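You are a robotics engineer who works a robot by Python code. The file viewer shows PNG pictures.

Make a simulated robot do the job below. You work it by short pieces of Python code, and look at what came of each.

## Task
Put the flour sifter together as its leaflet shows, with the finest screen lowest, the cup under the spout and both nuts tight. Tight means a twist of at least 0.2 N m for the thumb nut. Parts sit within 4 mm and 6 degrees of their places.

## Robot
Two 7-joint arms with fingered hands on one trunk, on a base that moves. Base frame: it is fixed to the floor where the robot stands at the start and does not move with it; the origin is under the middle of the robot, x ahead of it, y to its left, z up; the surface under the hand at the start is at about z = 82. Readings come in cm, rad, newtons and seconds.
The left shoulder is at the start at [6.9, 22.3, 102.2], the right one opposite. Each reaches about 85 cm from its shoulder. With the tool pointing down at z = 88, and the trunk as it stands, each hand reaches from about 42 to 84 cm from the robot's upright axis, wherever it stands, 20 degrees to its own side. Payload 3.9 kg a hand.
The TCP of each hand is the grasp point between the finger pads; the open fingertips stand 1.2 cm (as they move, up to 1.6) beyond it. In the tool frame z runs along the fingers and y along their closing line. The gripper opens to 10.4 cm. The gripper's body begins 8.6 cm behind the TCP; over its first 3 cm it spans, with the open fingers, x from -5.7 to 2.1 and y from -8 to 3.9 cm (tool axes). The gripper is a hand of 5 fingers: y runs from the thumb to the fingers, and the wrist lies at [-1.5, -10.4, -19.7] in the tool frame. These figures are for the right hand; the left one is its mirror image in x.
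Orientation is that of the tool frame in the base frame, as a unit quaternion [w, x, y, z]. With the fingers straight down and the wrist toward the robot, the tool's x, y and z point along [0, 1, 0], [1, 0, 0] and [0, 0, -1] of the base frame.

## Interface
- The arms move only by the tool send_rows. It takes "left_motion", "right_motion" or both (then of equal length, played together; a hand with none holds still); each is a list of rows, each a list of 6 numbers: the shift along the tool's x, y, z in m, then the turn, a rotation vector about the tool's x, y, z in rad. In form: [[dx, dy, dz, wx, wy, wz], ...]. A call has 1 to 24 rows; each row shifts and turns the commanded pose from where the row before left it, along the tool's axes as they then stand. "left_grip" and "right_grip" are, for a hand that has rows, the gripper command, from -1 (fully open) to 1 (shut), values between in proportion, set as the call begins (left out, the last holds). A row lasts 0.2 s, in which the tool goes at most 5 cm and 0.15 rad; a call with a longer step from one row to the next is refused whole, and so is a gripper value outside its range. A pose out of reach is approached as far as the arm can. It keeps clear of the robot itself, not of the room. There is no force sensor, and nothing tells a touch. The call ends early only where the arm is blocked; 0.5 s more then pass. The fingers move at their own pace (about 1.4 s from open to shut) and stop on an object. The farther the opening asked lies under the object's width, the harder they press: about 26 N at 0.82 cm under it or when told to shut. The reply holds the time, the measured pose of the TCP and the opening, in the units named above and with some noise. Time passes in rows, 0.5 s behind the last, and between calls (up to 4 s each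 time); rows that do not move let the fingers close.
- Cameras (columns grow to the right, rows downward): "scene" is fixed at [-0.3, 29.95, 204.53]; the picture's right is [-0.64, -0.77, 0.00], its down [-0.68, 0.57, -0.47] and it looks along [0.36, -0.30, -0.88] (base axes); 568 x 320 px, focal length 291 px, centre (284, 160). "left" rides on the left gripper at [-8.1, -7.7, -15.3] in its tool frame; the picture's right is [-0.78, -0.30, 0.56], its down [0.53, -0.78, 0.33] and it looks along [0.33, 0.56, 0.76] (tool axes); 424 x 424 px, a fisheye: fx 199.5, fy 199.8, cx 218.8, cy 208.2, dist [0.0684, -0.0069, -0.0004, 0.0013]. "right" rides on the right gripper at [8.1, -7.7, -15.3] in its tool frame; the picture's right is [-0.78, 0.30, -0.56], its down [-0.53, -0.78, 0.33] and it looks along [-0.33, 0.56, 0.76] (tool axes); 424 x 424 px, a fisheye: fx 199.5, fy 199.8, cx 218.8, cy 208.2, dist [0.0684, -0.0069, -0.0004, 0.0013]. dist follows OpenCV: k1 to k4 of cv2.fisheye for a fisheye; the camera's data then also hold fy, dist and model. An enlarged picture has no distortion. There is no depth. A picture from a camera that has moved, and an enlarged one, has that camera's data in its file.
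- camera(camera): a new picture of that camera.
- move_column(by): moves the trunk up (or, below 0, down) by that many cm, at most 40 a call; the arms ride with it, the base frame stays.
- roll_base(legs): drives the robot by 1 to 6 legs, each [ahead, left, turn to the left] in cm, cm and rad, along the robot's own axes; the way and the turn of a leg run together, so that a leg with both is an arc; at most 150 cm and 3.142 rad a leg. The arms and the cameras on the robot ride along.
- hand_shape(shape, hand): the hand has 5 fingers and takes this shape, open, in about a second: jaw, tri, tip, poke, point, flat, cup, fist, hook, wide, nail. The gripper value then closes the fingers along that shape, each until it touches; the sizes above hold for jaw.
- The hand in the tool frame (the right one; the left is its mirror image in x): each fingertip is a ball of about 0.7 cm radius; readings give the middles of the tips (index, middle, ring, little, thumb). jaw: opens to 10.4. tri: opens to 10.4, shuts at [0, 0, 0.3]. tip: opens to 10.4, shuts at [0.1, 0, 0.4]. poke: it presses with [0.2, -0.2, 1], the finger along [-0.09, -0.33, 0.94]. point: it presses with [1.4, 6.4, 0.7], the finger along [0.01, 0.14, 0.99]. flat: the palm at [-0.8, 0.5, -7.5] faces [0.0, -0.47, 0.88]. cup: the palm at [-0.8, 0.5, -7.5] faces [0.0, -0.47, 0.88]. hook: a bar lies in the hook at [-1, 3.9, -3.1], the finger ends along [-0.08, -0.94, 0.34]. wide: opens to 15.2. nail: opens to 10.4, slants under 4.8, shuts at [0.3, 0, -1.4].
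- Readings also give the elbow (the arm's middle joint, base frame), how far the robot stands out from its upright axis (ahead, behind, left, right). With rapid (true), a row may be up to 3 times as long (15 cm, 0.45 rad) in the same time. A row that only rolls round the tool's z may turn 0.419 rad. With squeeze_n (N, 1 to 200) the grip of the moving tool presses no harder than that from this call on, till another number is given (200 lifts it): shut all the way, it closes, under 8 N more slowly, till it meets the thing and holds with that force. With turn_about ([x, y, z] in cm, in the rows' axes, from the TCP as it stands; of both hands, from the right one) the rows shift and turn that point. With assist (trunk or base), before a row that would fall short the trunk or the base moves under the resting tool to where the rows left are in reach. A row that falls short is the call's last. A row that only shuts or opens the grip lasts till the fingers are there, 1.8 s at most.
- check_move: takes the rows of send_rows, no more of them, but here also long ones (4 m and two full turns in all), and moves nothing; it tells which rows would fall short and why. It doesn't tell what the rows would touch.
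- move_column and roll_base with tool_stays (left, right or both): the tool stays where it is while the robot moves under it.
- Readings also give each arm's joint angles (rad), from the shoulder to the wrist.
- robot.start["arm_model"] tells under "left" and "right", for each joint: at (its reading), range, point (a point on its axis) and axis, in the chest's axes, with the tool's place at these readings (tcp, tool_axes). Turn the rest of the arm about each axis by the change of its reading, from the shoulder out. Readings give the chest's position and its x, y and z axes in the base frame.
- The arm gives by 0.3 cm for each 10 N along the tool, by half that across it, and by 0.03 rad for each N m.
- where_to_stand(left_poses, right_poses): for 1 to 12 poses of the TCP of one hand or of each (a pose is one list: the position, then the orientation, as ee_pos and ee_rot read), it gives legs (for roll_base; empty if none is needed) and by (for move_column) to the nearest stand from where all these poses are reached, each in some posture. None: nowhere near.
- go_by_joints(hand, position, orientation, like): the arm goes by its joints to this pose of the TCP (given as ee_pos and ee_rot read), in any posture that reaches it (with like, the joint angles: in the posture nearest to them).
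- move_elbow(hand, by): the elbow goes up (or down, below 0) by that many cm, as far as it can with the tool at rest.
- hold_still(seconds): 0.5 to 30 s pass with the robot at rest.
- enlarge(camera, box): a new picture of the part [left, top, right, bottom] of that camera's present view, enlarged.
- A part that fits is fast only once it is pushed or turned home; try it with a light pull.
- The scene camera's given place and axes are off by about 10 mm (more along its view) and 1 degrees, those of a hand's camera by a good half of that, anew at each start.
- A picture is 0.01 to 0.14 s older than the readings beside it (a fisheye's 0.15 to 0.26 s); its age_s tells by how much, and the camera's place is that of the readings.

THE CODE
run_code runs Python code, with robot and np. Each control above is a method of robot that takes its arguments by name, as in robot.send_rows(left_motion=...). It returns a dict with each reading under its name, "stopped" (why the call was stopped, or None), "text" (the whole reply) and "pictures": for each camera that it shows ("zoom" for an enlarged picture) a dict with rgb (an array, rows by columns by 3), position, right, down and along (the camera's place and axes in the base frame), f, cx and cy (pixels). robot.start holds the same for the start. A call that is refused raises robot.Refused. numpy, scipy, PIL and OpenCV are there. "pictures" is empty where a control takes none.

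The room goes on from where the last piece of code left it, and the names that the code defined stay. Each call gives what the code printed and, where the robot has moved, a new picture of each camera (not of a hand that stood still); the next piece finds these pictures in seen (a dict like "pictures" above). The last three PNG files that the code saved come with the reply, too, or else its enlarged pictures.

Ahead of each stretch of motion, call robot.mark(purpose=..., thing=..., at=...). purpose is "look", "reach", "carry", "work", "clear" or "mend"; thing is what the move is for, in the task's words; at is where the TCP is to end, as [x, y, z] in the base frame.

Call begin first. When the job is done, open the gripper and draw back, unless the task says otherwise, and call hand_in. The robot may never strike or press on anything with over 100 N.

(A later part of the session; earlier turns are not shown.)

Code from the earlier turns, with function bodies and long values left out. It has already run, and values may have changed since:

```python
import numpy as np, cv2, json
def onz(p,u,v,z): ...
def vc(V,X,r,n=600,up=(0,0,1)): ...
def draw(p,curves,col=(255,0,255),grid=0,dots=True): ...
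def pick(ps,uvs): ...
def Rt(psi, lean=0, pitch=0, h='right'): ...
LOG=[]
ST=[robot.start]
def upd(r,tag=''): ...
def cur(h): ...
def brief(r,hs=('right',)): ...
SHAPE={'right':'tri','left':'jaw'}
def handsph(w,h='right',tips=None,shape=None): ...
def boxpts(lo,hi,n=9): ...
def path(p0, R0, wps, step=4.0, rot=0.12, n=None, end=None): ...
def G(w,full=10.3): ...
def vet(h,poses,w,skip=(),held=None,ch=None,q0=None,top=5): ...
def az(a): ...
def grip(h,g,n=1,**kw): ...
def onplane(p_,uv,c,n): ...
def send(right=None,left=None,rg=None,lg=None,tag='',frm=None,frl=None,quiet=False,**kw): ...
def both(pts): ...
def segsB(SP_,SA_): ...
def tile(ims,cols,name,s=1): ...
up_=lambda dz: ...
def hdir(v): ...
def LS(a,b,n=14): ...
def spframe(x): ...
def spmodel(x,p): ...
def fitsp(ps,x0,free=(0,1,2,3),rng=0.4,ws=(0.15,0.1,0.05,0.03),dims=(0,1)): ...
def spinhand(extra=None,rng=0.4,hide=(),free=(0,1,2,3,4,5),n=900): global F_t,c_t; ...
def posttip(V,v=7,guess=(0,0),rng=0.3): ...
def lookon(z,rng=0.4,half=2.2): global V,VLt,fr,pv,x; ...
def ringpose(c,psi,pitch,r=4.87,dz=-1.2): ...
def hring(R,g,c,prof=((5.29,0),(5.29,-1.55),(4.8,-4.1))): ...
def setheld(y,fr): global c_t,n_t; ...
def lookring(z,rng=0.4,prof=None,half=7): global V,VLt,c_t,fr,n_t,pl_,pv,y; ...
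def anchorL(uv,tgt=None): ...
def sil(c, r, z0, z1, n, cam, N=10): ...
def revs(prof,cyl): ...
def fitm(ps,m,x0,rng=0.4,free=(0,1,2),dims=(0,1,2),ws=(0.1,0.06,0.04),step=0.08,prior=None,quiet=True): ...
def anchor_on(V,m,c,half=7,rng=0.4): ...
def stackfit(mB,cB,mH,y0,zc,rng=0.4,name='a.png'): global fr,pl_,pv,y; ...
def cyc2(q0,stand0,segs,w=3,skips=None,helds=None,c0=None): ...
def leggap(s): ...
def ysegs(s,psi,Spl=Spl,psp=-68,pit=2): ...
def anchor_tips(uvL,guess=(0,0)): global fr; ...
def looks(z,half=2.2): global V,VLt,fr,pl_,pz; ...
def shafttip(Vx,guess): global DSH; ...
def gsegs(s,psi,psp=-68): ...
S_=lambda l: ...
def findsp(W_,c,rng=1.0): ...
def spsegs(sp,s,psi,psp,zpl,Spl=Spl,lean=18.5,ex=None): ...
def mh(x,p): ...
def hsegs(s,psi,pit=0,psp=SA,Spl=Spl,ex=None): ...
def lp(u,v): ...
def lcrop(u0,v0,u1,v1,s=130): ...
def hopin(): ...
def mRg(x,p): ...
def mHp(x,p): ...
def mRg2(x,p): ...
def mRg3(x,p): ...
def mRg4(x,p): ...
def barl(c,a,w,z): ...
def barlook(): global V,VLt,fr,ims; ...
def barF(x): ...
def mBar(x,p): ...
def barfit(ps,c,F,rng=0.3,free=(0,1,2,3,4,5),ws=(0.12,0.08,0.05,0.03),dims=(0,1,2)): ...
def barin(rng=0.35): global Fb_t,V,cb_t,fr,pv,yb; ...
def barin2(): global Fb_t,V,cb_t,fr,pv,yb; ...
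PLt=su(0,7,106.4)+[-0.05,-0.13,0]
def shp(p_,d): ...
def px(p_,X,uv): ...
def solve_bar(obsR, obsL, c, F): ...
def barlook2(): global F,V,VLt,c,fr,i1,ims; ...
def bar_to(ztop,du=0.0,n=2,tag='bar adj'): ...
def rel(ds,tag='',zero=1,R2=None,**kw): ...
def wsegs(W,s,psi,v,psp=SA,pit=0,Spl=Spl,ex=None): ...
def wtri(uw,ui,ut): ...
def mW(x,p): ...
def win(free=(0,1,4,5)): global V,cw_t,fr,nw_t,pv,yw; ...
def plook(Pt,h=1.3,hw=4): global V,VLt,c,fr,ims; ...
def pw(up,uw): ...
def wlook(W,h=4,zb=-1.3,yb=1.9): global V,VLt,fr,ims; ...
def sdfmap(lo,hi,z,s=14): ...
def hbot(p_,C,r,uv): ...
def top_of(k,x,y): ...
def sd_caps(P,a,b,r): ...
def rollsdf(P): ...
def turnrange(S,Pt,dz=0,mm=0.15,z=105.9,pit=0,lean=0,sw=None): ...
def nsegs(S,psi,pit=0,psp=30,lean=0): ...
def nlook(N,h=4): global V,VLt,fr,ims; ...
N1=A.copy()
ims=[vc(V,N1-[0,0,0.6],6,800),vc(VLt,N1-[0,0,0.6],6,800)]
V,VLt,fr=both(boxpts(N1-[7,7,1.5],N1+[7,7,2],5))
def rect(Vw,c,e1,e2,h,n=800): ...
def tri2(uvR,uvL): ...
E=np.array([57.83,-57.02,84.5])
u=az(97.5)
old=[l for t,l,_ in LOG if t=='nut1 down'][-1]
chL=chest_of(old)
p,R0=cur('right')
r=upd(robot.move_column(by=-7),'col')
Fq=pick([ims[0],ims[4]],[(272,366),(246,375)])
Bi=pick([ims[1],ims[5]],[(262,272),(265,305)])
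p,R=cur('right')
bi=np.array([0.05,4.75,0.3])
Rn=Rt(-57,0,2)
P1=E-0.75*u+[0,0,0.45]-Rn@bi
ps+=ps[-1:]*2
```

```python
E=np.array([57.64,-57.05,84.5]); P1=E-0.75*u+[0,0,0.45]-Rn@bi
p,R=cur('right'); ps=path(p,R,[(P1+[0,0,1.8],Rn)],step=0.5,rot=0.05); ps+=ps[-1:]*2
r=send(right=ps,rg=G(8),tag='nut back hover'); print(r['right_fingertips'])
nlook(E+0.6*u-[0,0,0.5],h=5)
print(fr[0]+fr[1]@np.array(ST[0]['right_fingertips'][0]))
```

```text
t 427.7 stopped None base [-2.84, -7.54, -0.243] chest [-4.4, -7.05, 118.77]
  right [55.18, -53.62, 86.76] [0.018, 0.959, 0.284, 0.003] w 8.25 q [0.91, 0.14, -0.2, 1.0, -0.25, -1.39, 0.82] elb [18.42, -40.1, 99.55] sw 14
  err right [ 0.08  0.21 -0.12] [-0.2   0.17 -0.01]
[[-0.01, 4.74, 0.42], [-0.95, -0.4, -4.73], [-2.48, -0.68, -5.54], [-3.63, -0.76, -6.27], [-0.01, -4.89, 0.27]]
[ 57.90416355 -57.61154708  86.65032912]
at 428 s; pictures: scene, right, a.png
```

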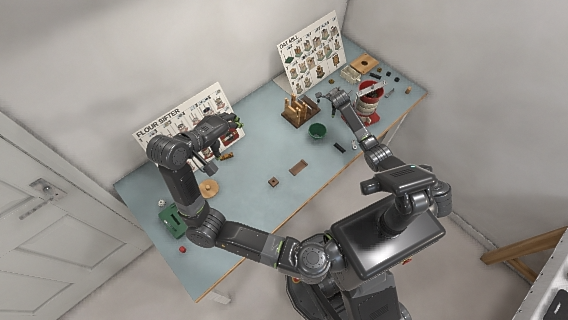

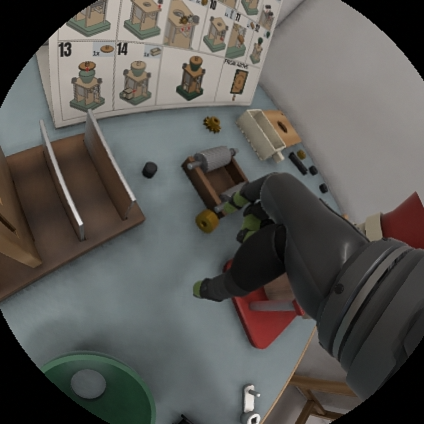

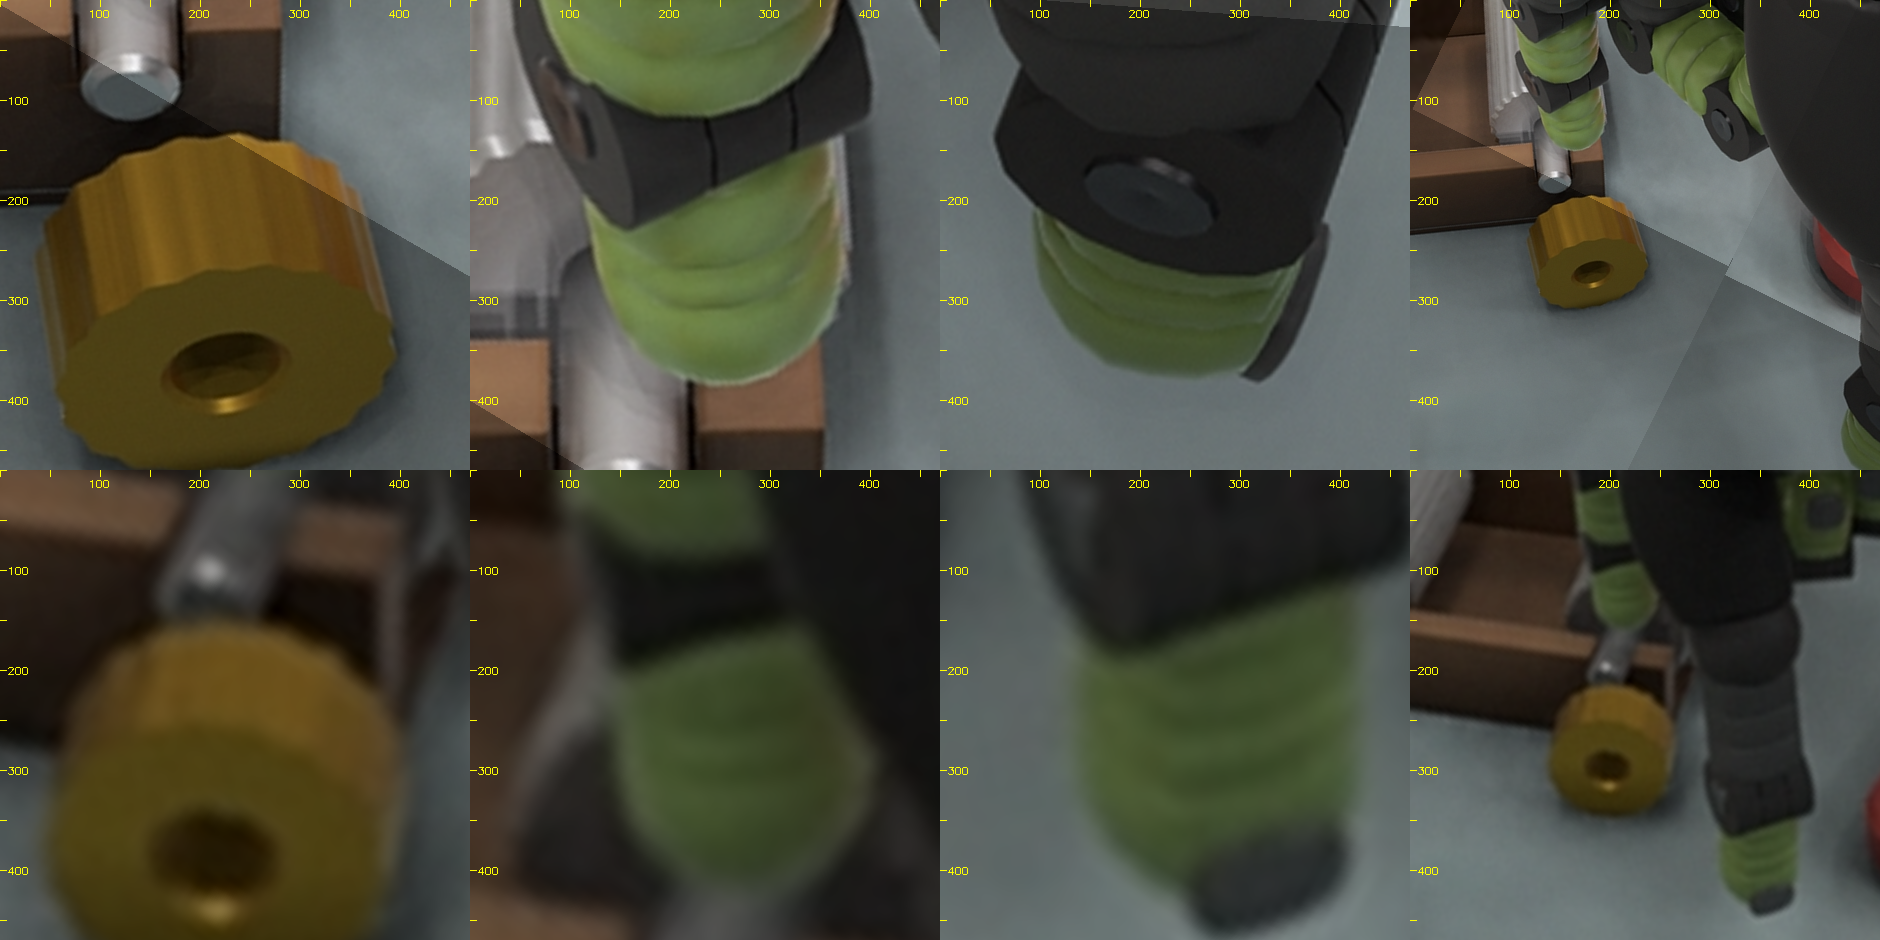

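```python
Fq=pick([ims[0],ims[4]],[(227,372),(213,387)]); Ax=pick([ims[0],ims[4]],[(130,95),(210,128)])
Bi=pick([ims[1],ims[5]],[(250,257),(275,300)]); print((Bi-fr[0])@fr[1])
Eq=Fq-1.3*u+[0,0,1.3]; print('E',Eq,'ball-E: along',(Bi-Eq)@u,'side',(Bi-Eq)@az(7.5),'up',(Bi-Eq)[2])
print('axle-E',(Ax-Eq)@u,(Ax-Eq)@az(7.5),(Ax-Eq)[2])
```

```text
[ 57.61 -56.01  82.85] [0.01 0.01]
[ 58.39 -58.36  83.5 ] [0.05 0.05]
[ 57.84 -58.23  85.84] [0.02 0.02]
[-0.3907407   5.19353998  1.25145731]
E [ 57.78295548 -57.29714659  84.14694971] ball-E: along -0.9286972016042474 side -0.06053050518957123 up 1.6903129430076689
axle-E -1.1309577360596277 0.4655781522788969 -0.6472573141108597
at 428 s; pictures: none, as the robot has not moved
```

```python
dz=np.array([0,0,1.])
ds=[-0.6*dz,-1.15*dz,-1.42*dz+0.05*u]+[-1.45*dz+s*u for s in (0.3,0.6,0.9,1.2,1.5,1.8,2.05)]
r=rel(ds,'tip nut over',zero=3)
V,VLt,fr=both(boxpts(N1-[7,7,1.5],N1+[7,7,2],5))
ims=[vc(V,np.array([57.5,-54.5,82.6]),5,800),vc(VLt,np.array([57.5,-54.5,82.6]),5,800)]
tile([draw(i,[],grid=50) for i in ims],2,'a.png')
```

```text
t 430.4 stopped None base [-2.84, -7.54, -0.243] chest [-4.4, -7.04, 118.78]
  right [54.86, -51.57, 85.38] [0.018, 0.959, 0.284, 0.003] w 8.17 q [0.87, 0.12, -0.21, 1.04, -0.27, -1.4, 0.85] elb [18.14, -39.18, 98.53] sw 14
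  err right [-0.05  0.02  0.07] [0. 0. 0.]
[[-0.04, 4.68, 0.32], [-0.95, -0.4, -4.73], [-2.48, -0.68, -5.54], [-3.63, -0.76, -6.27], [-0.01, -4.89, 0.27]]
at 430 s; pictures: scene, right, a.png
```

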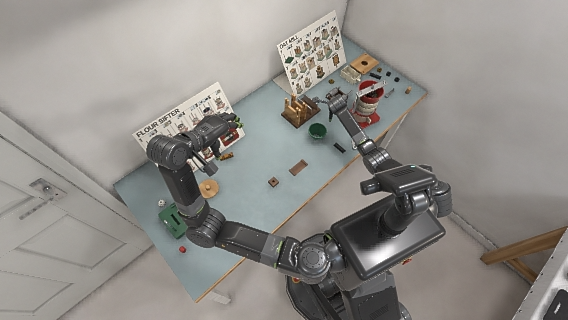

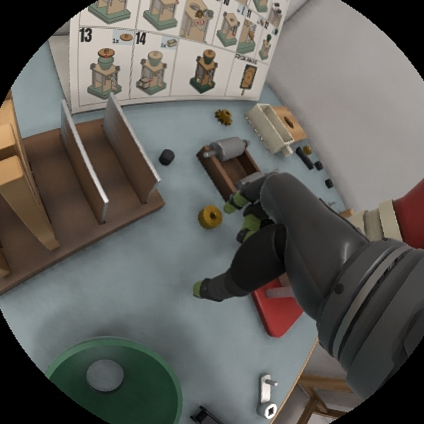

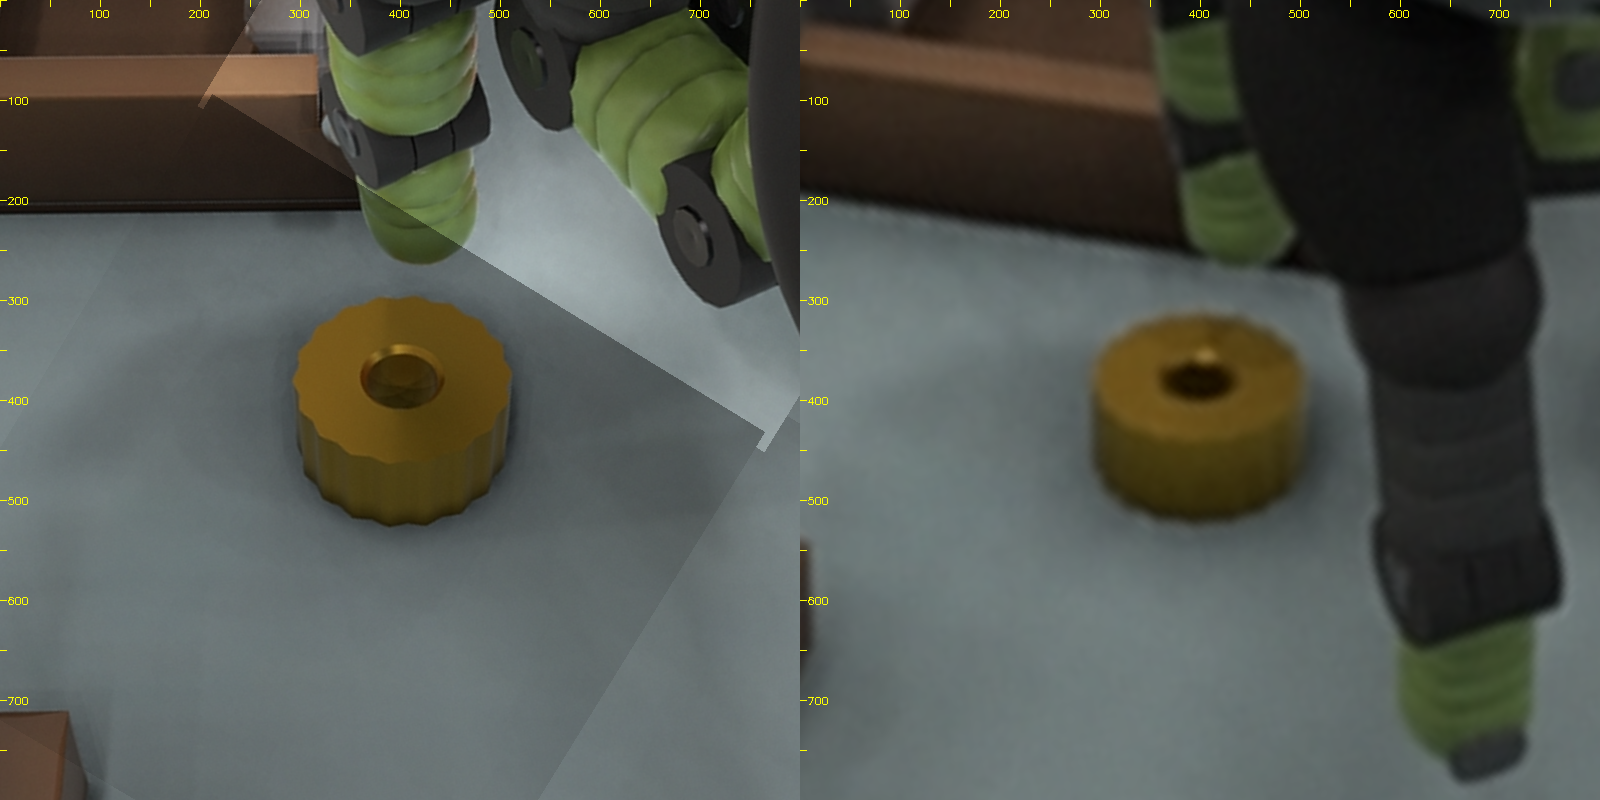

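```python
N1=onz(ims[0],402,377,83.18); print(N1); pick(ims,[(402,377),(399,376)])
Rn=Rt(-48,0,1); Pg=np.r_[N1[:2],82.3]-Rn@np.array([0.25,-0.08,0]); print(Pg)
robot.mark(purpose='reach',thing='thumb nut',at=[float(x) for x in Pg])
p,R=cur('right')
ps=path(p,R,[(np.r_[0.6*Pg[:2]+0.4*p[:2],85.2],Rt(-53,0,1.5)),(Pg+[0,0,1.6],Rn)],step=0.8,rot=0.05); ps+=ps[-1:]*2
q=vet('right',ps,4,top=6)
r=send(right=ps,rg=G(3.6),tag='nut1 nail hover'); print(r['right_fingertips'])
nlook(N1)
```

```text
[ 57.47215911 -54.39542598  83.18      ]
[ 57.5  -54.54  82.97] [0.03 0.03]
[ 57.3398952  -54.62215116  82.30139619]
  rows 10 margin 0.52 (row 0 j2) dq 0.04 q [0.98, 0.16, -0.19, 0.77, -0.15, -1.17, 0.68] sw 15 elb [20.0, -41.0, 101.0] [(0.8, 'rolls', 'index', 7), (0.8, 'table', 'index', 7), (1.4, 'bar', 'wrist', 7), (2.3, 'postL', 'wrist', 7), (2.8, 'plate', 'thumb', 6), (3.3, 'sring', 'little', 0)]
t 432.5 stopped None base [-2.84, -7.54, -0.243] chest [-4.4, -7.06, 118.77]
  right [57.3, -54.49, 83.76] [0.006, 0.934, 0.357, 0.002] w 3.65 q [0.97, 0.15, -0.19, 0.79, -0.15, -1.18, 0.68] elb [19.56, -40.74, 101.18] sw 15
  err right [-0.04  0.13 -0.14] [ 0.18  0.21 -0.16]
[[0.14, 2.48, -1.32], [-0.95, -0.4, -4.73], [-2.48, -0.68, -5.54], [-3.6, -0.91, -6.24], [0.1, -2.64, -1.51]]
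at 433 s; pictures: scene, right, a.png
```

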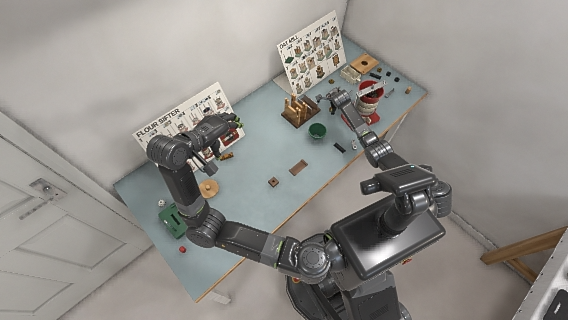

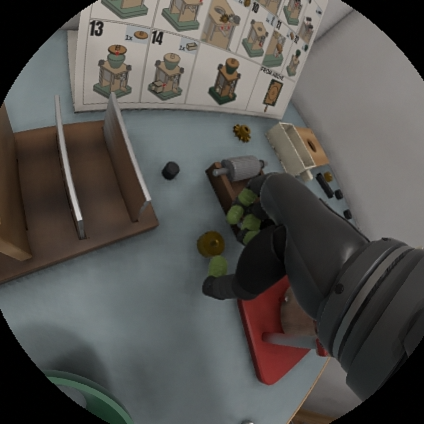

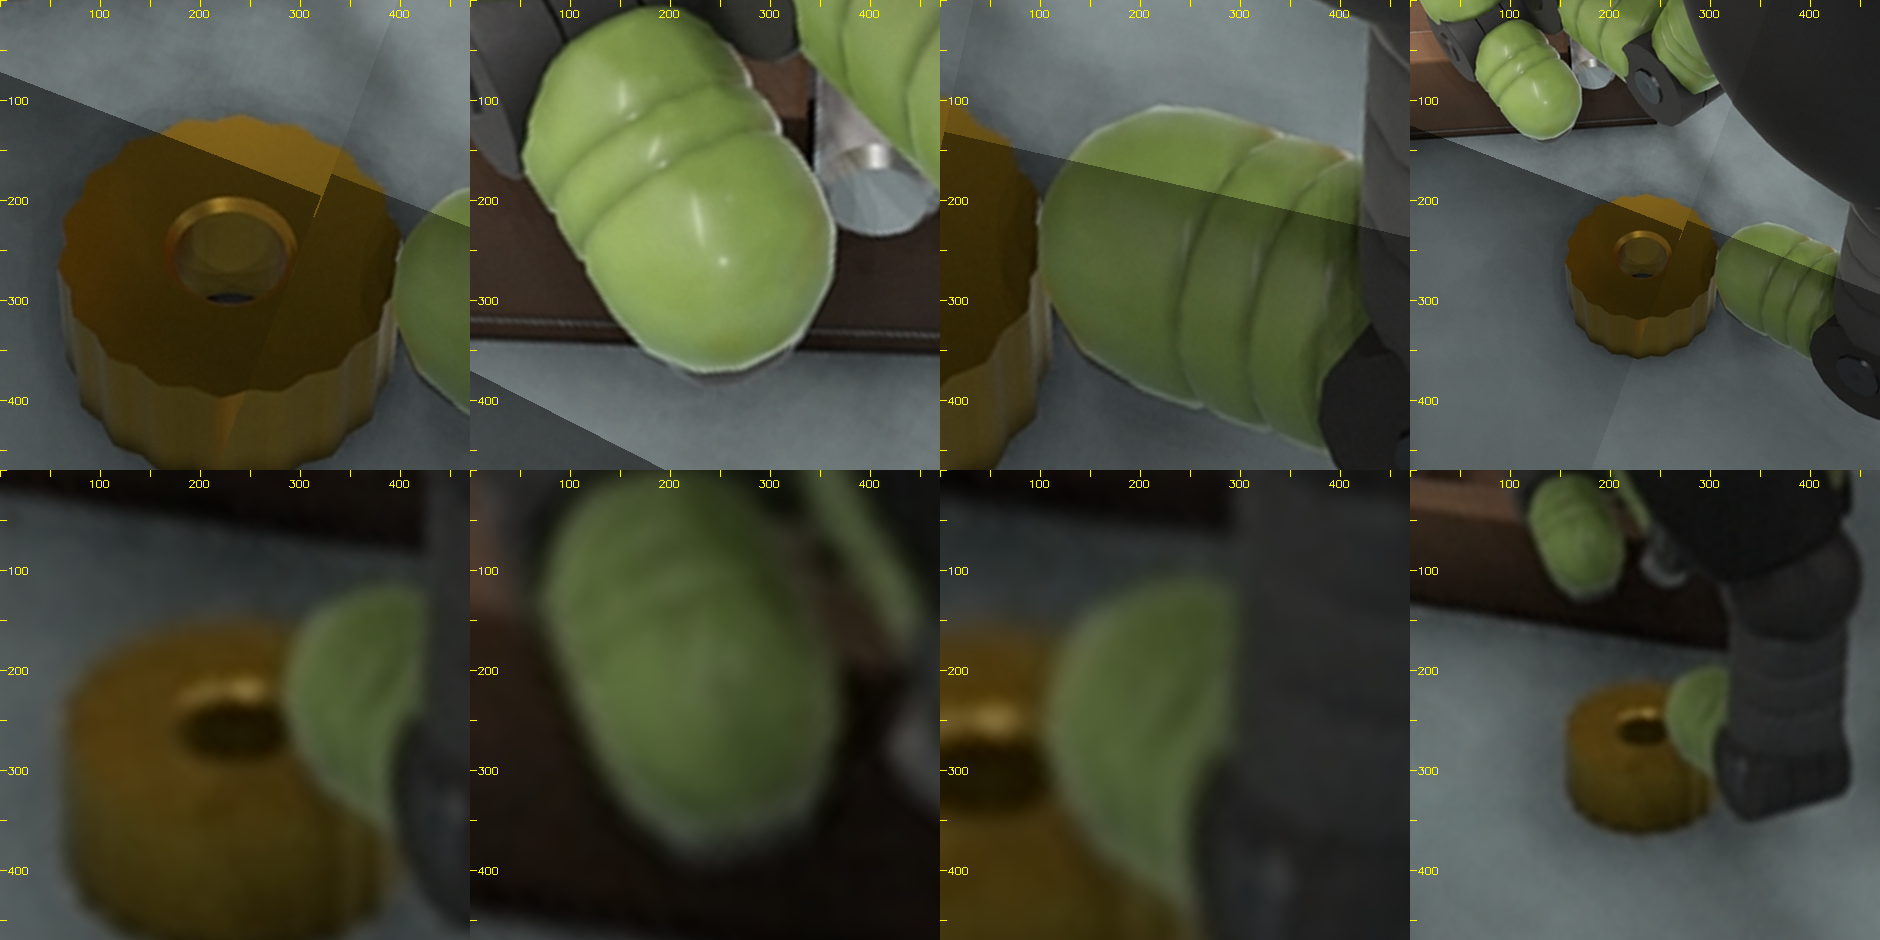

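```python
A,Bi,Bt=wtri([(231,251),(233,253)],[(238,245),(243,235)],[(235,245),(245,245)])
print(fr[0],cur('right')[0])
for i,(t,l,_) in enumerate(LOG):
    if l.get('right_shape')=='nail': print(t,l['right_ee_pos'],l['right_width'])
```

```text
[ 57.49 -54.38  83.  ] [0.01 0.01]
[ 59.13 -56.17  85.13] [0.03 0.03]
[ 55.71 -52.5   85.1 ] [0.03 0.03]
washer [ 0.13 -0.06  0.73]
ball i [ 0.16  2.39 -1.36]
ball t [ 0.06 -2.63 -1.4 ]
washer - middle, tool [0.02 0.06 2.11]
[ 57.43062683 -54.51019011  83.73612678] [ 57.3  -54.49  83.76]
nail [42.63, -50.34, 112.16] 9.89
bar hover [35.86, -24.74, 85.52] 3.6
bar near [35.8, -24.29, 82.22] 3.6
bar touch [35.78, -24.47, 81.71] 3.6
grip [35.68, -24.45, 81.8] 1.97
bar lift [35.81, -24.33, 82.43] 1.92
bar lift2 [35.76, -24.35, 83.42] 1.92
bar back [35.78, -24.37, 81.85] 1.92
bar shift [35.83, -23.92, 81.75] 3.37
grip [35.79, -23.97, 81.82] 2.05
bar lift [35.83, -24.06, 83.24] 2.02
bar lift [35.87, -23.9, 85.74] 2.02
bar over [44.33, -62.96, 108.17] 1.97
bar level [44.3, -62.52, 106.91] 1.96
bar adj [44.48, -62.58, 106.57] 1.96
hold [44.46, -62.6, 106.57] 1.97
bar enter [44.34, -62.52, 105.39] 1.97
bar seat [44.33, -62.59, 103.78] 1.89
grip [44.37, -62.55, 103.57] 3.7
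exit bar [42.26, -52.59, 111.63] 3.65
nail [40.81, 24.87, 84.97] 9.63
w1 nail hover [41.26, 24.69, 83.88] 2.78
w1 down [41.09, 24.75, 81.88] 2.78
grip [41.12, 24.77, 81.93] 1.0
w1 lift [41.1, 24.88, 82.32] 0.54
w1 lift2 [41.12, 24.8, 83.02] 0.54
w1 up [77.13, 11.38, 110.09] 0.53
w1 to sifter [44.22, -68.32, 110.01] 0.53
w1 over tip [43.29, -69.67, 106.28] 0.53
w1 on tip [43.18, -69.75, 106.0] 0.53
w1 thread [43.16, -69.84, 105.37] 0.52
w1 slide [43.24, -69.72, 104.37] 0.52
grip [43.28, -69.7, 104.32] 2.75
exit w1 [40.86, -60.97, 110.8] 2.32
to washer 2 [68.64, 12.07, 110.69] 2.32
w2 hover [41.16, 28.74, 84.13] 2.32
w2 down [41.33, 28.88, 82.07] 2.32
trim [41.1, 28.85, 82.03] 2.32
grip [41.17, 28.94, 82.07] 0.89
w2 lift [41.19, 28.78, 83.09] 0.87
w2 lift2 [41.09, 28.82, 84.07] 0.87
w2 up [65.13, 19.77, 109.45] 0.87
w2 to sifter [44.57, -55.84, 109.39] 0.86
w2 over tip [45.26, -56.18, 106.33] 0.85
w2 align [45.59, -56.12, 105.94] 0.85
w2 thread [45.58, -56.05, 105.21] 0.85
w2 slide [45.66, -56.04, 104.32] 0.85
grip [45.69, -56.06, 104.29] 2.65
exit w2 [47.63, -53.97, 111.11] 2.65
nail [58.91, -53.51, 93.43] 9.68
to nut back [56.18, -55.04, 93.82] 5.4
col [56.33, -55.06, 87.11] 5.36
nut back hover [55.18, -53.62, 86.76] 8.25
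tip nut over [54.86, -51.57, 85.38] 8.17
nut1 nail hover [57.3, -54.49, 83.76] 3.65
at 433 s; pictures: none, as the robot has not moved
```

```python
c_=fr[0]+fr[1]@np.array([-0.8,2.5,-3.0]); im=vc(V,c_,4,900); imL=vc(VLt,c_,4,900)
S_,N_=handsph(3.6)
cur_=[fr[0]+S_[[i for i,n in enumerate(N_) if n==k],:3]@fr[1].T for k in ('middle','ring','little')]
tile([draw(im,cur_,grid=50),draw(imL,cur_,grid=50)],2,'a.png')
```

```text
at 433 s; pictures: a.png
```

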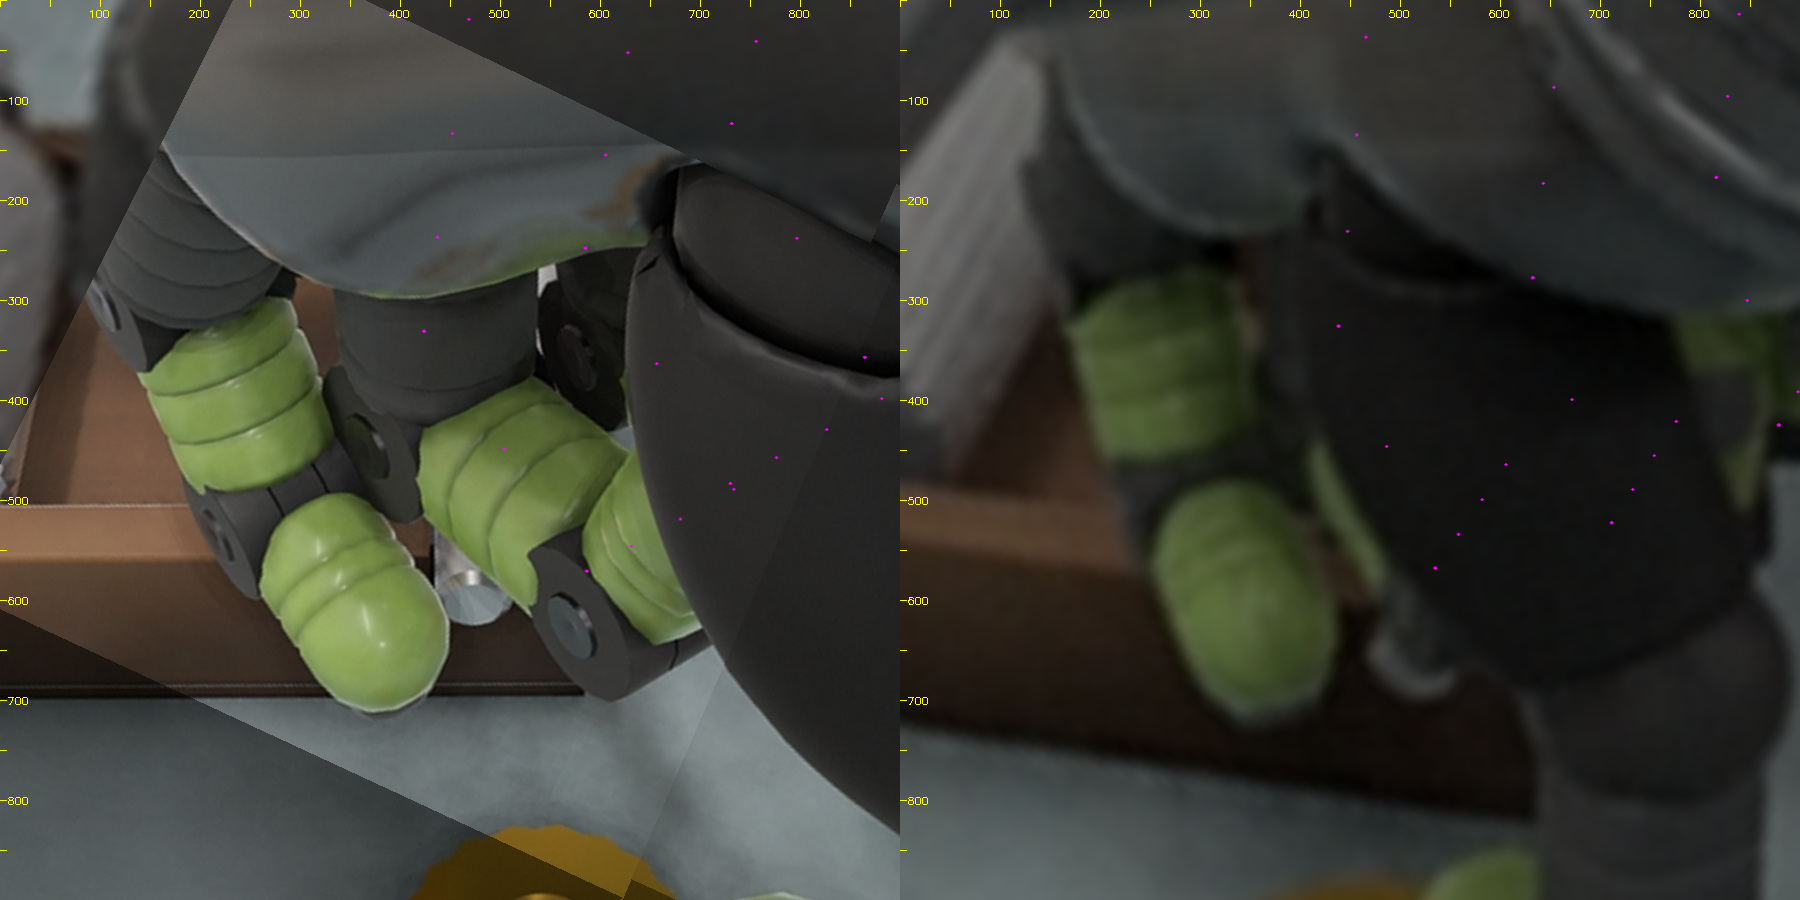

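```python
def tool_on_x(uv,x): return (onplane(im,uv,fr[0]+x*fr[1][:,0],fr[1][:,0])-fr[0])@fr[1]
K={}
for nm,uv,x,xc in (('mid dip',(570,625),-0.2,-1.0),('mid pip',(367,443),-0.15,-1.05),('idx dip',(217,530),1.25,0.45),('idx pip',(105,305),1.7,0.8),('ring pip',(576,360),-2.0,-2.85)):
    t=tool_on_x(uv,x); t[0]=xc; K[nm]=t; W=fr[0]+fr[1]@t-[0,0,2.45]
    print(nm,np.round(t,2),np.round(W,2),'to axle top',np.round(np.linalg.norm(W-[58.35,-58.1,84.0]),2),'to wall edge',np.round(np.hypot(W[1]+58.5,W[2]-83.9),2),'to nut',np.round(np.hypot(max(0,np.linalg.norm(W[:2]-A[:2])-1.32),W[2]-83.0),2))
```

```text
mid dip [-1.    0.24 -3.03] [ 56.81 -55.32  84.32] to axle top 3.19 to wall edge 3.2 to nut 1.32
mid pip [-1.05  2.86 -3.2 ] [ 58.52 -57.31  84.53] to axle top 0.96 to wall edge 1.34 to nut 2.35
idx dip [ 0.45  3.2  -2.74] [ 59.87 -56.57  84.07] to axle top 2.16 to wall edge 1.94 to nut 2.19
idx pip [ 0.8   3.87 -5.05] [ 60.55 -56.81  86.39] to axle top 3.5 to wall edge 3.01 to nut 4.27
ring pip [-2.85  2.21 -3.6 ] [ 56.73 -58.02  84.92] to axle top 1.86 to wall edge 1.12 to nut 3.07
at 433 s; pictures: none, as the robot has not moved
```

```python
Mt=np.array([0.24,-0.12,-1.38]); Rn=Rt(-45,-3,1); p,R=cur('right')
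tgt=A+[0,0,-0.37]-Rn@Mt+(p-fr[0]); print(tgt,tgt-p)
for nm,t in K.items():
    W=tgt-(p-fr[0])+Rn@t; print(nm,np.round(np.linalg.norm(W-[58.35,-58.1,84.0]),2),np.round(np.hypot(W[1]+58.5,W[2]-83.9),2))
ps=path(p,R,[(tgt+[0,0,1.0],Rn),(tgt,Rn)],step=0.7,rot=0.03); ps+=ps[-1:]
q=vet('right',ps,3.6,top=7,skip=('table',))
r=send(right=ps,tag='nut1 nail down'); print(r['right_fingertips'])
nlook(A)
```

```text
[ 57.24558797 -54.68286261  81.29507574] [-0.05441203 -0.19286261 -2.46492426]
mid dip 3.06 3.11
mid pip 1.05 1.37
idx dip 2.31 2.0
idx pip 3.7 3.08
ring pip 1.71 1.23
  rows 7 margin 0.55 (row 6 j2) dq 0.03 q [0.98, 0.15, -0.22, 0.68, -0.16, -1.09, 0.64] sw 16 elb [20.0, -40.0, 102.0] [(0.4, 'rolls', 'ring', 5), (1.5, 'bar', 'wrist', 0), (2.3, 'plate', 'little', 5), (2.4, 'postL', 'wrist', 0), (2.4, 'wood', 'cam', 5), (3.5, 'hopper', 'palm', 0), (3.9, 'sring', 'palm', 5)]
t 434.1 stopped None base [-2.84, -7.54, -0.243] chest [-4.28, -6.95, 118.7]
  right [57.46, -54.56, 81.81] [0.021, 0.923, 0.384, -0.018] w 3.57 q [0.98, 0.15, -0.22, 0.71, -0.16, -1.1, 0.64] elb [19.38, -40.38, 101.02] sw 16
  err right [0.21 0.12 0.51] [-0.18 -0.43  0.16]
[[0.08, 2.46, -1.3], [-0.95, -0.4, -4.73], [-2.48, -0.68, -5.54], [-3.6, -0.91, -6.24], [0.1, -2.64, -1.51]]
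at 434 s; pictures: scene, right, a.png
```

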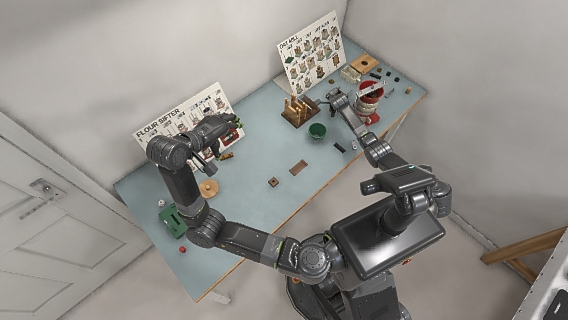

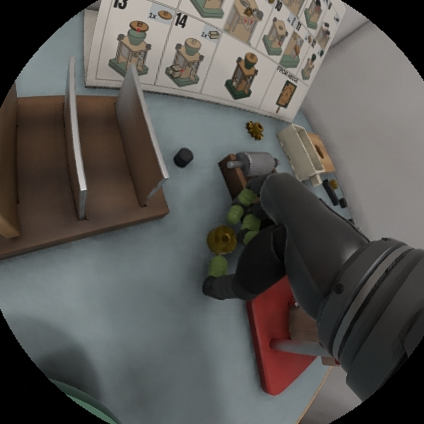

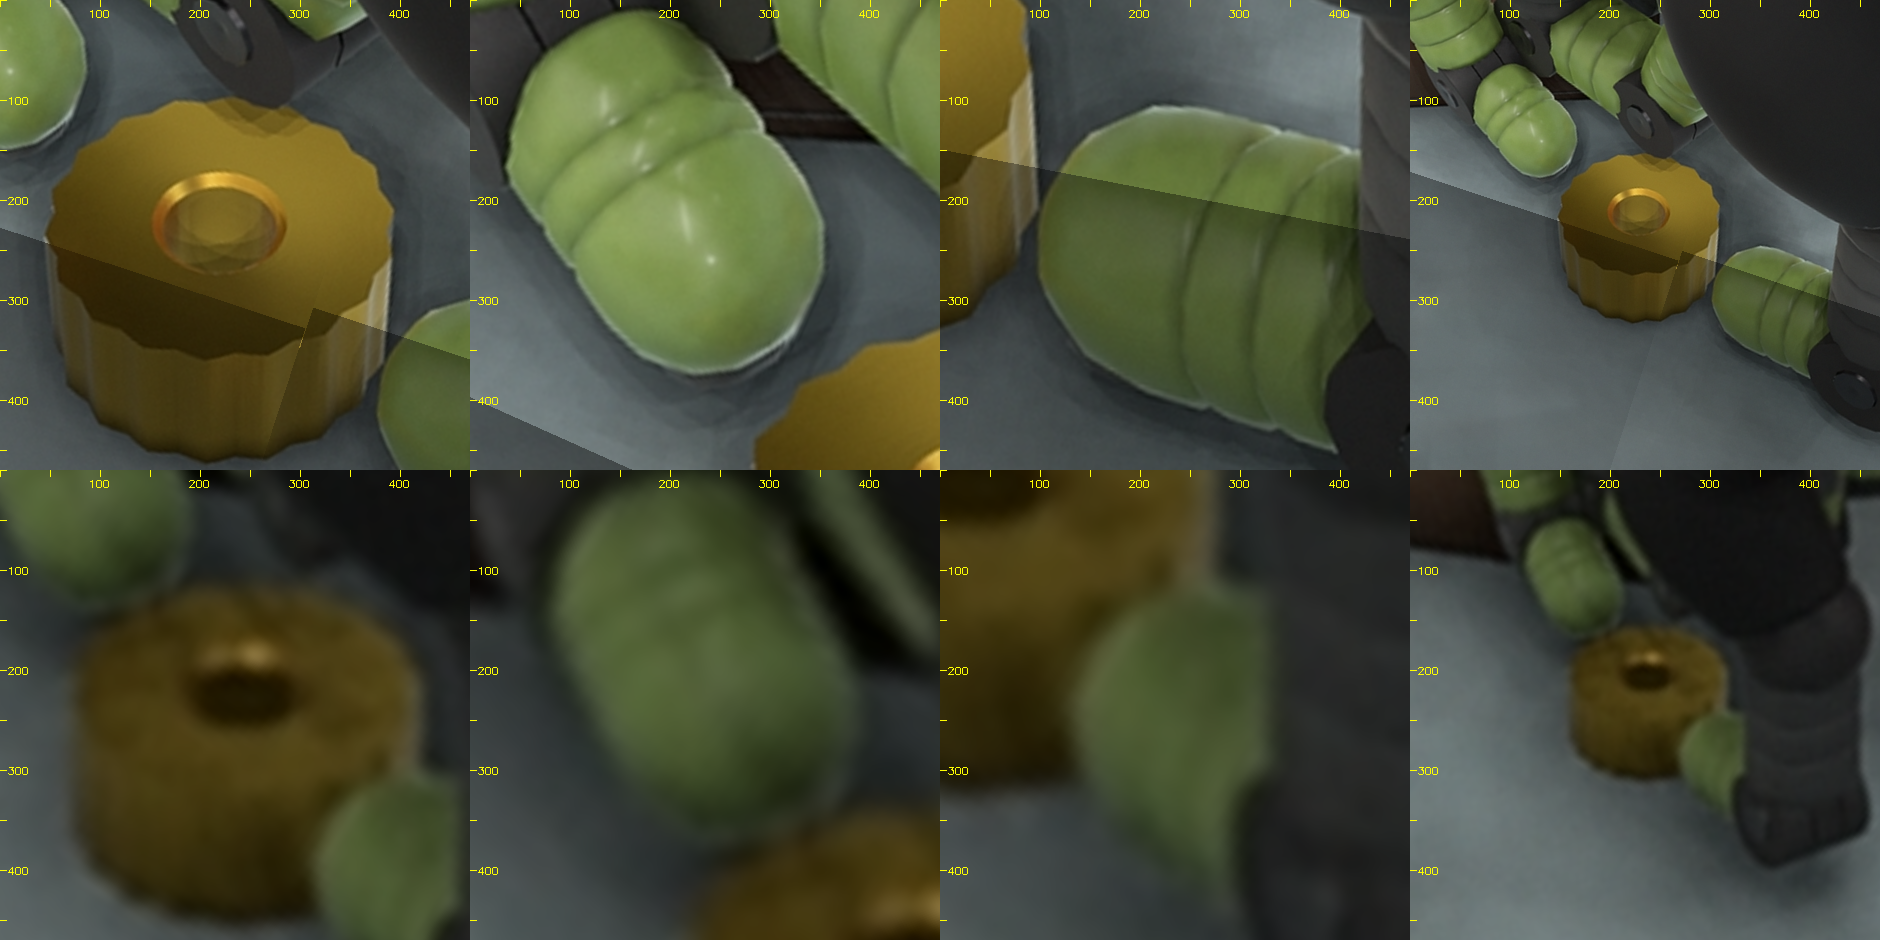

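```python
A,Bi,Bt=wtri([(219,223),(244,217)],[(228,245),(258,240)],[(235,245),(272,250)])
print(fr[0],cur('right')[0])
c_=np.array([58,-56.5,83.6]); im=vc(V,c_,3.5,900); imL=vc(VLt,c_,3.5,900)
tile([draw(im,[],grid=50),draw(imL,[],grid=50)],2,'a.png')
```

```text
[ 57.57 -54.69  82.87] [0.07 0.07]
[ 59.37 -56.63  82.75] [0.07 0.07]
[ 55.65 -52.93  82.83] [0.07 0.07]
washer [-0.02  0.08 -1.14]
ball i [-0.12  2.72 -0.94]
ball t [-0.13 -2.52 -1.15]
washer - middle, tool [ 0.1  -0.01 -0.09]
[ 57.51386987 -54.67807246  81.73297424] [ 57.46 -54.56  81.81]
at 434 s; pictures: a.png
```

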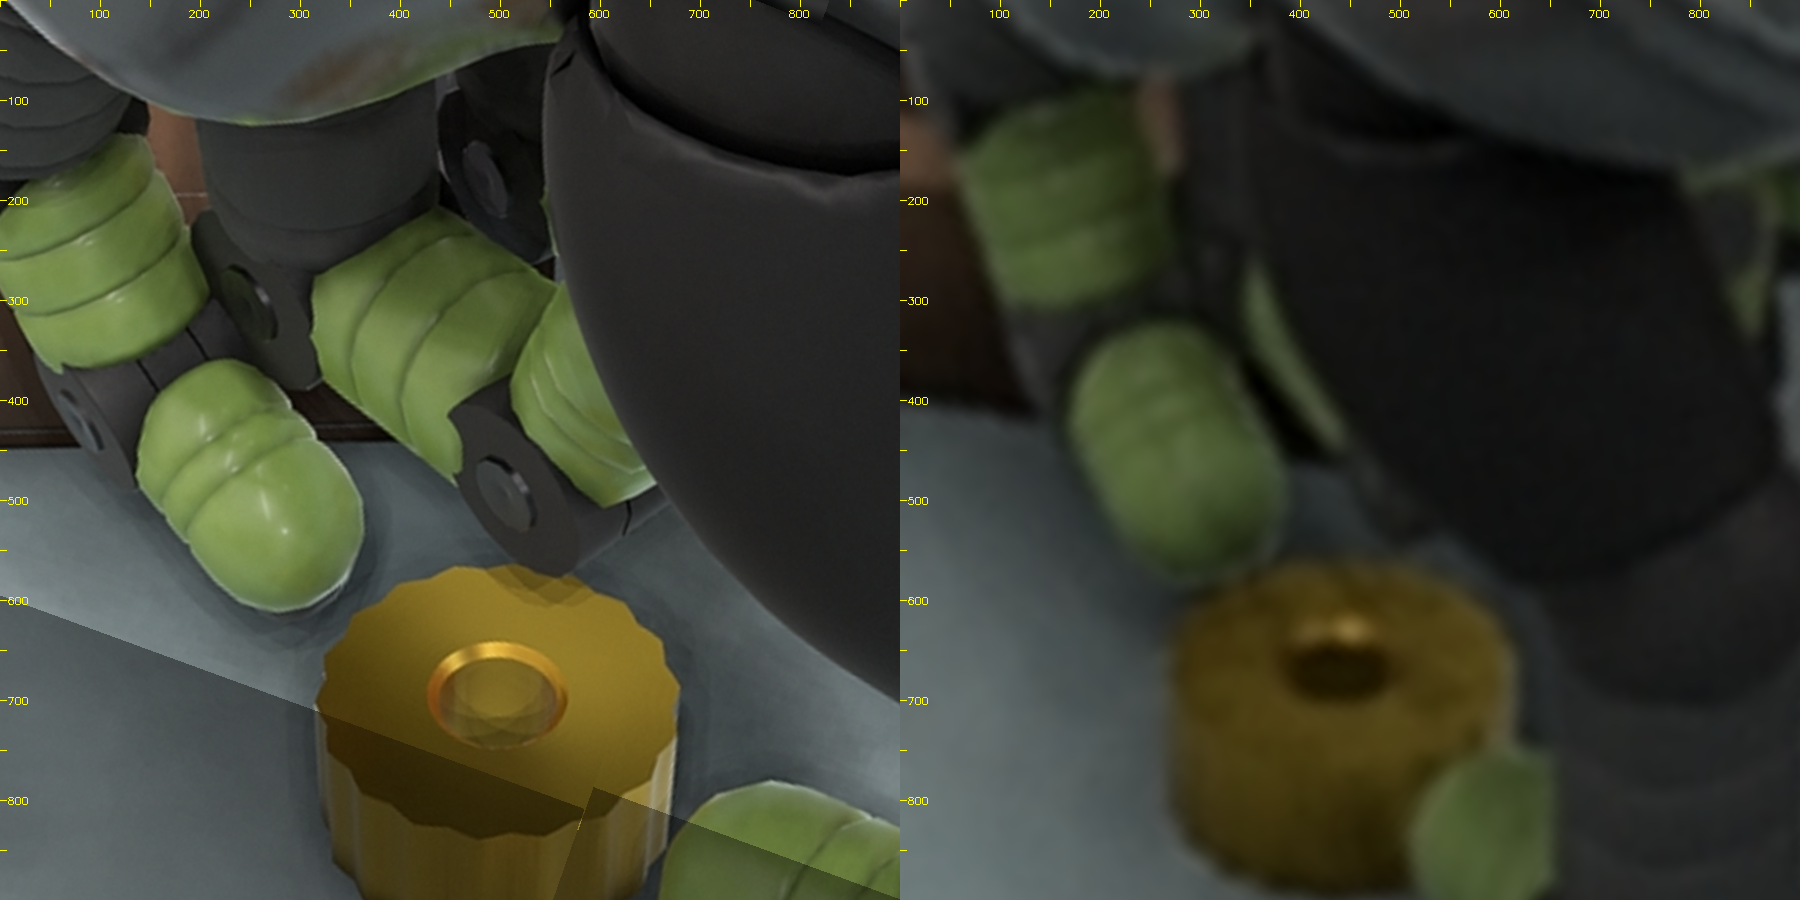

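```python
r=grip('right',1,squeeze_n=7); brief(r)
nlook(A)
```

```text
grip t 435.3 None w 2.24 [[0.27, 1.68, -1.35], [-0.92, -0.38, -4.99], [-2.57, -0.77, -5.83], [-3.59, -0.85, -6.36], [0.11, -2.03, -1.45]]
t 435.3 stopped None base [-2.84, -7.55, -0.243] chest [-4.25, -6.99, 118.69]
  right [57.38, -54.65, 81.51] [0.02, 0.922, 0.386, -0.019] w 2.24 q [0.97, 0.15, -0.22, 0.71, -0.16, -1.1, 0.64] elb [19.38, -40.38, 101.02] sw 16
at 435 s; pictures: scene, right, a.png
```

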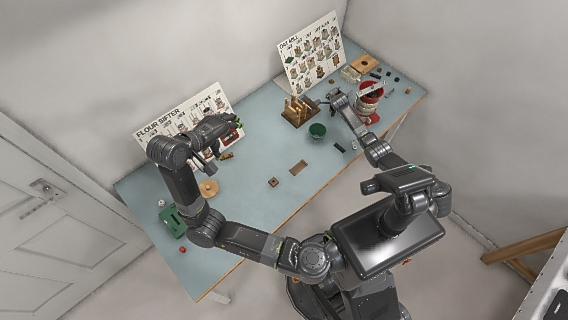

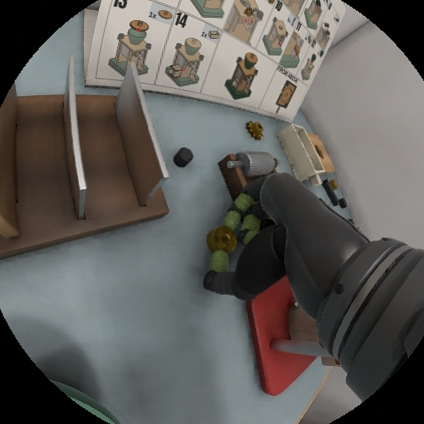

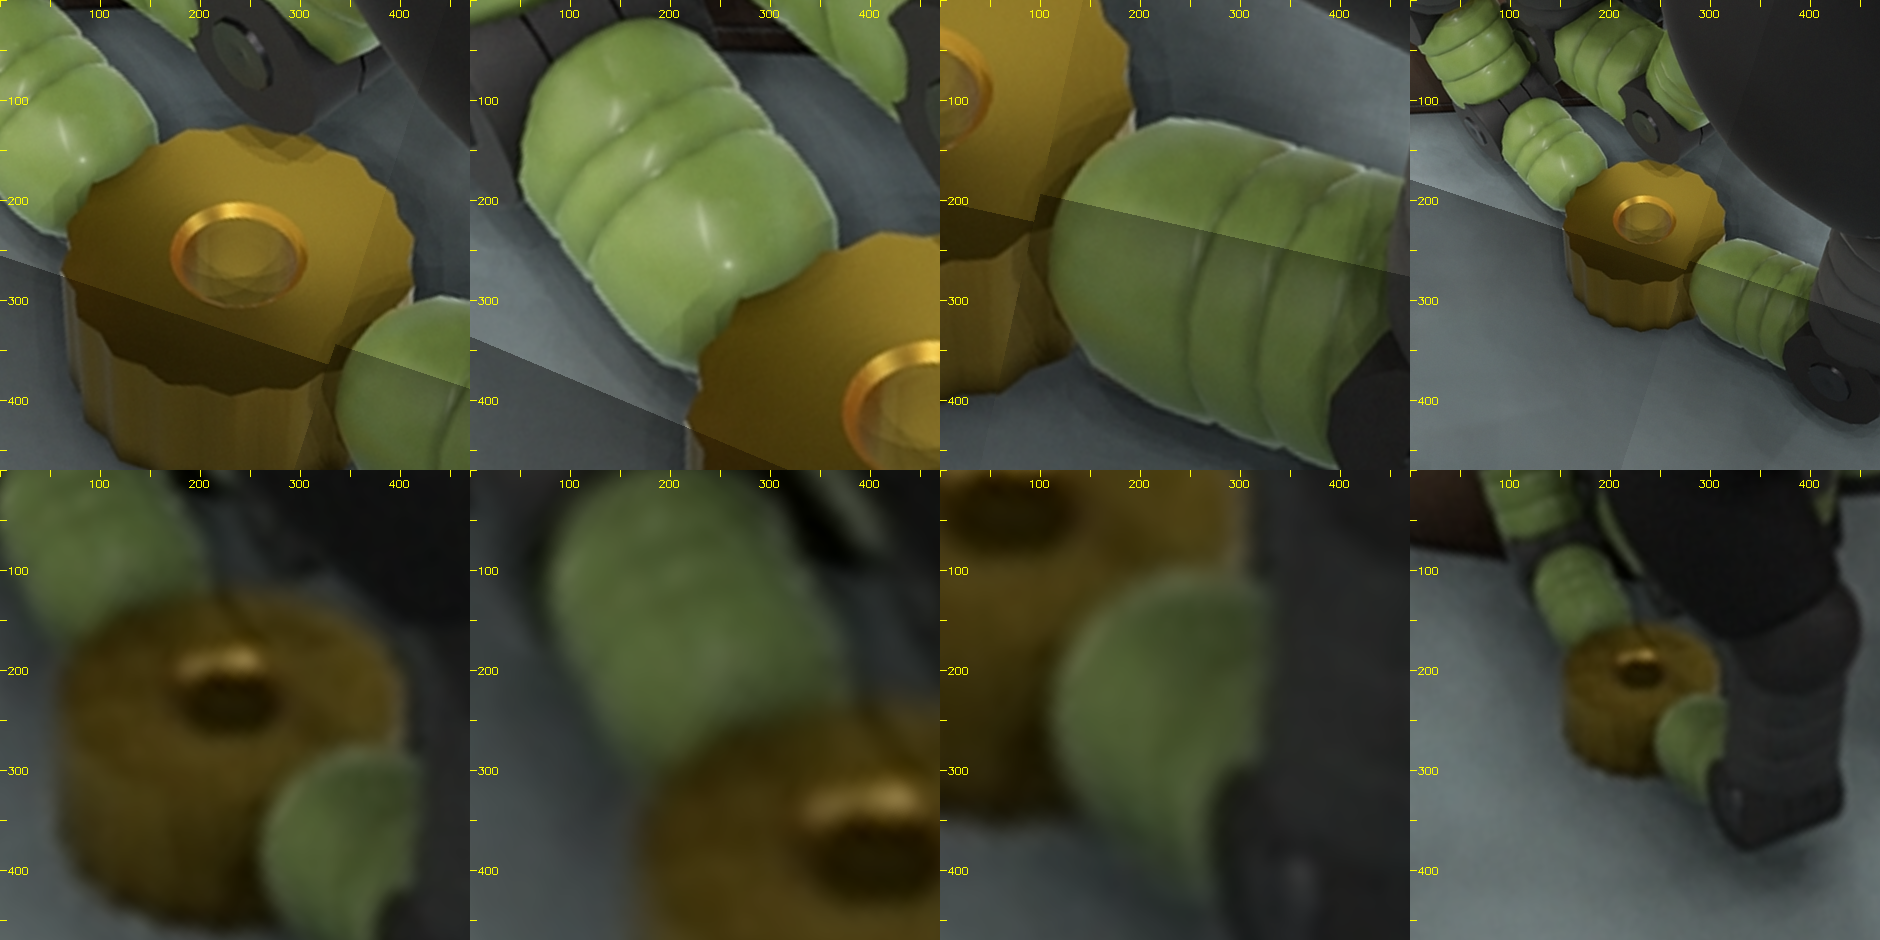

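```python
robot.mark(purpose='carry',thing='thumb nut',at=[float(PLt[0]),float(PLt[1]),106.2])
A0=pick([ims[0],ims[4]],[(238,254),(227,225)]); print((A0-fr[0])@fr[1])
r=rel([[0,0,0.5],[0,0,1.1],[0,0,1.8],[0,0,2.4]],'nut1 lift',zero=2)
p,R=cur('right'); nlook(p+R@np.array([0.1,-0.15,-1.5]))
```

```text
[ 57.53 -54.2   83.29] [0.06 0.06]
[ 0.27681913 -0.2716066  -1.68217076]
t 436.6 stopped None base [-2.85, -7.55, -0.243] chest [-4.39, -7.2, 118.63]
  right [57.14, -55.0, 83.59] [0.016, 0.923, 0.383, -0.019] w 2.06 q [0.98, 0.16, -0.21, 0.78, -0.15, -1.17, 0.62] elb [19.67, -40.92, 101.4] sw 16
  err right [-0.24 -0.35 -0.32] [ 0.42  0.17 -0.37]
[[0.19, 1.77, -1.27], [-0.83, -0.3, -5.56], [-2.51, -0.56, -6.22], [-3.63, -0.8, -6.72], [0.3, -2.16, -1.47]]
at 437 s; pictures: scene, right, a.png
```

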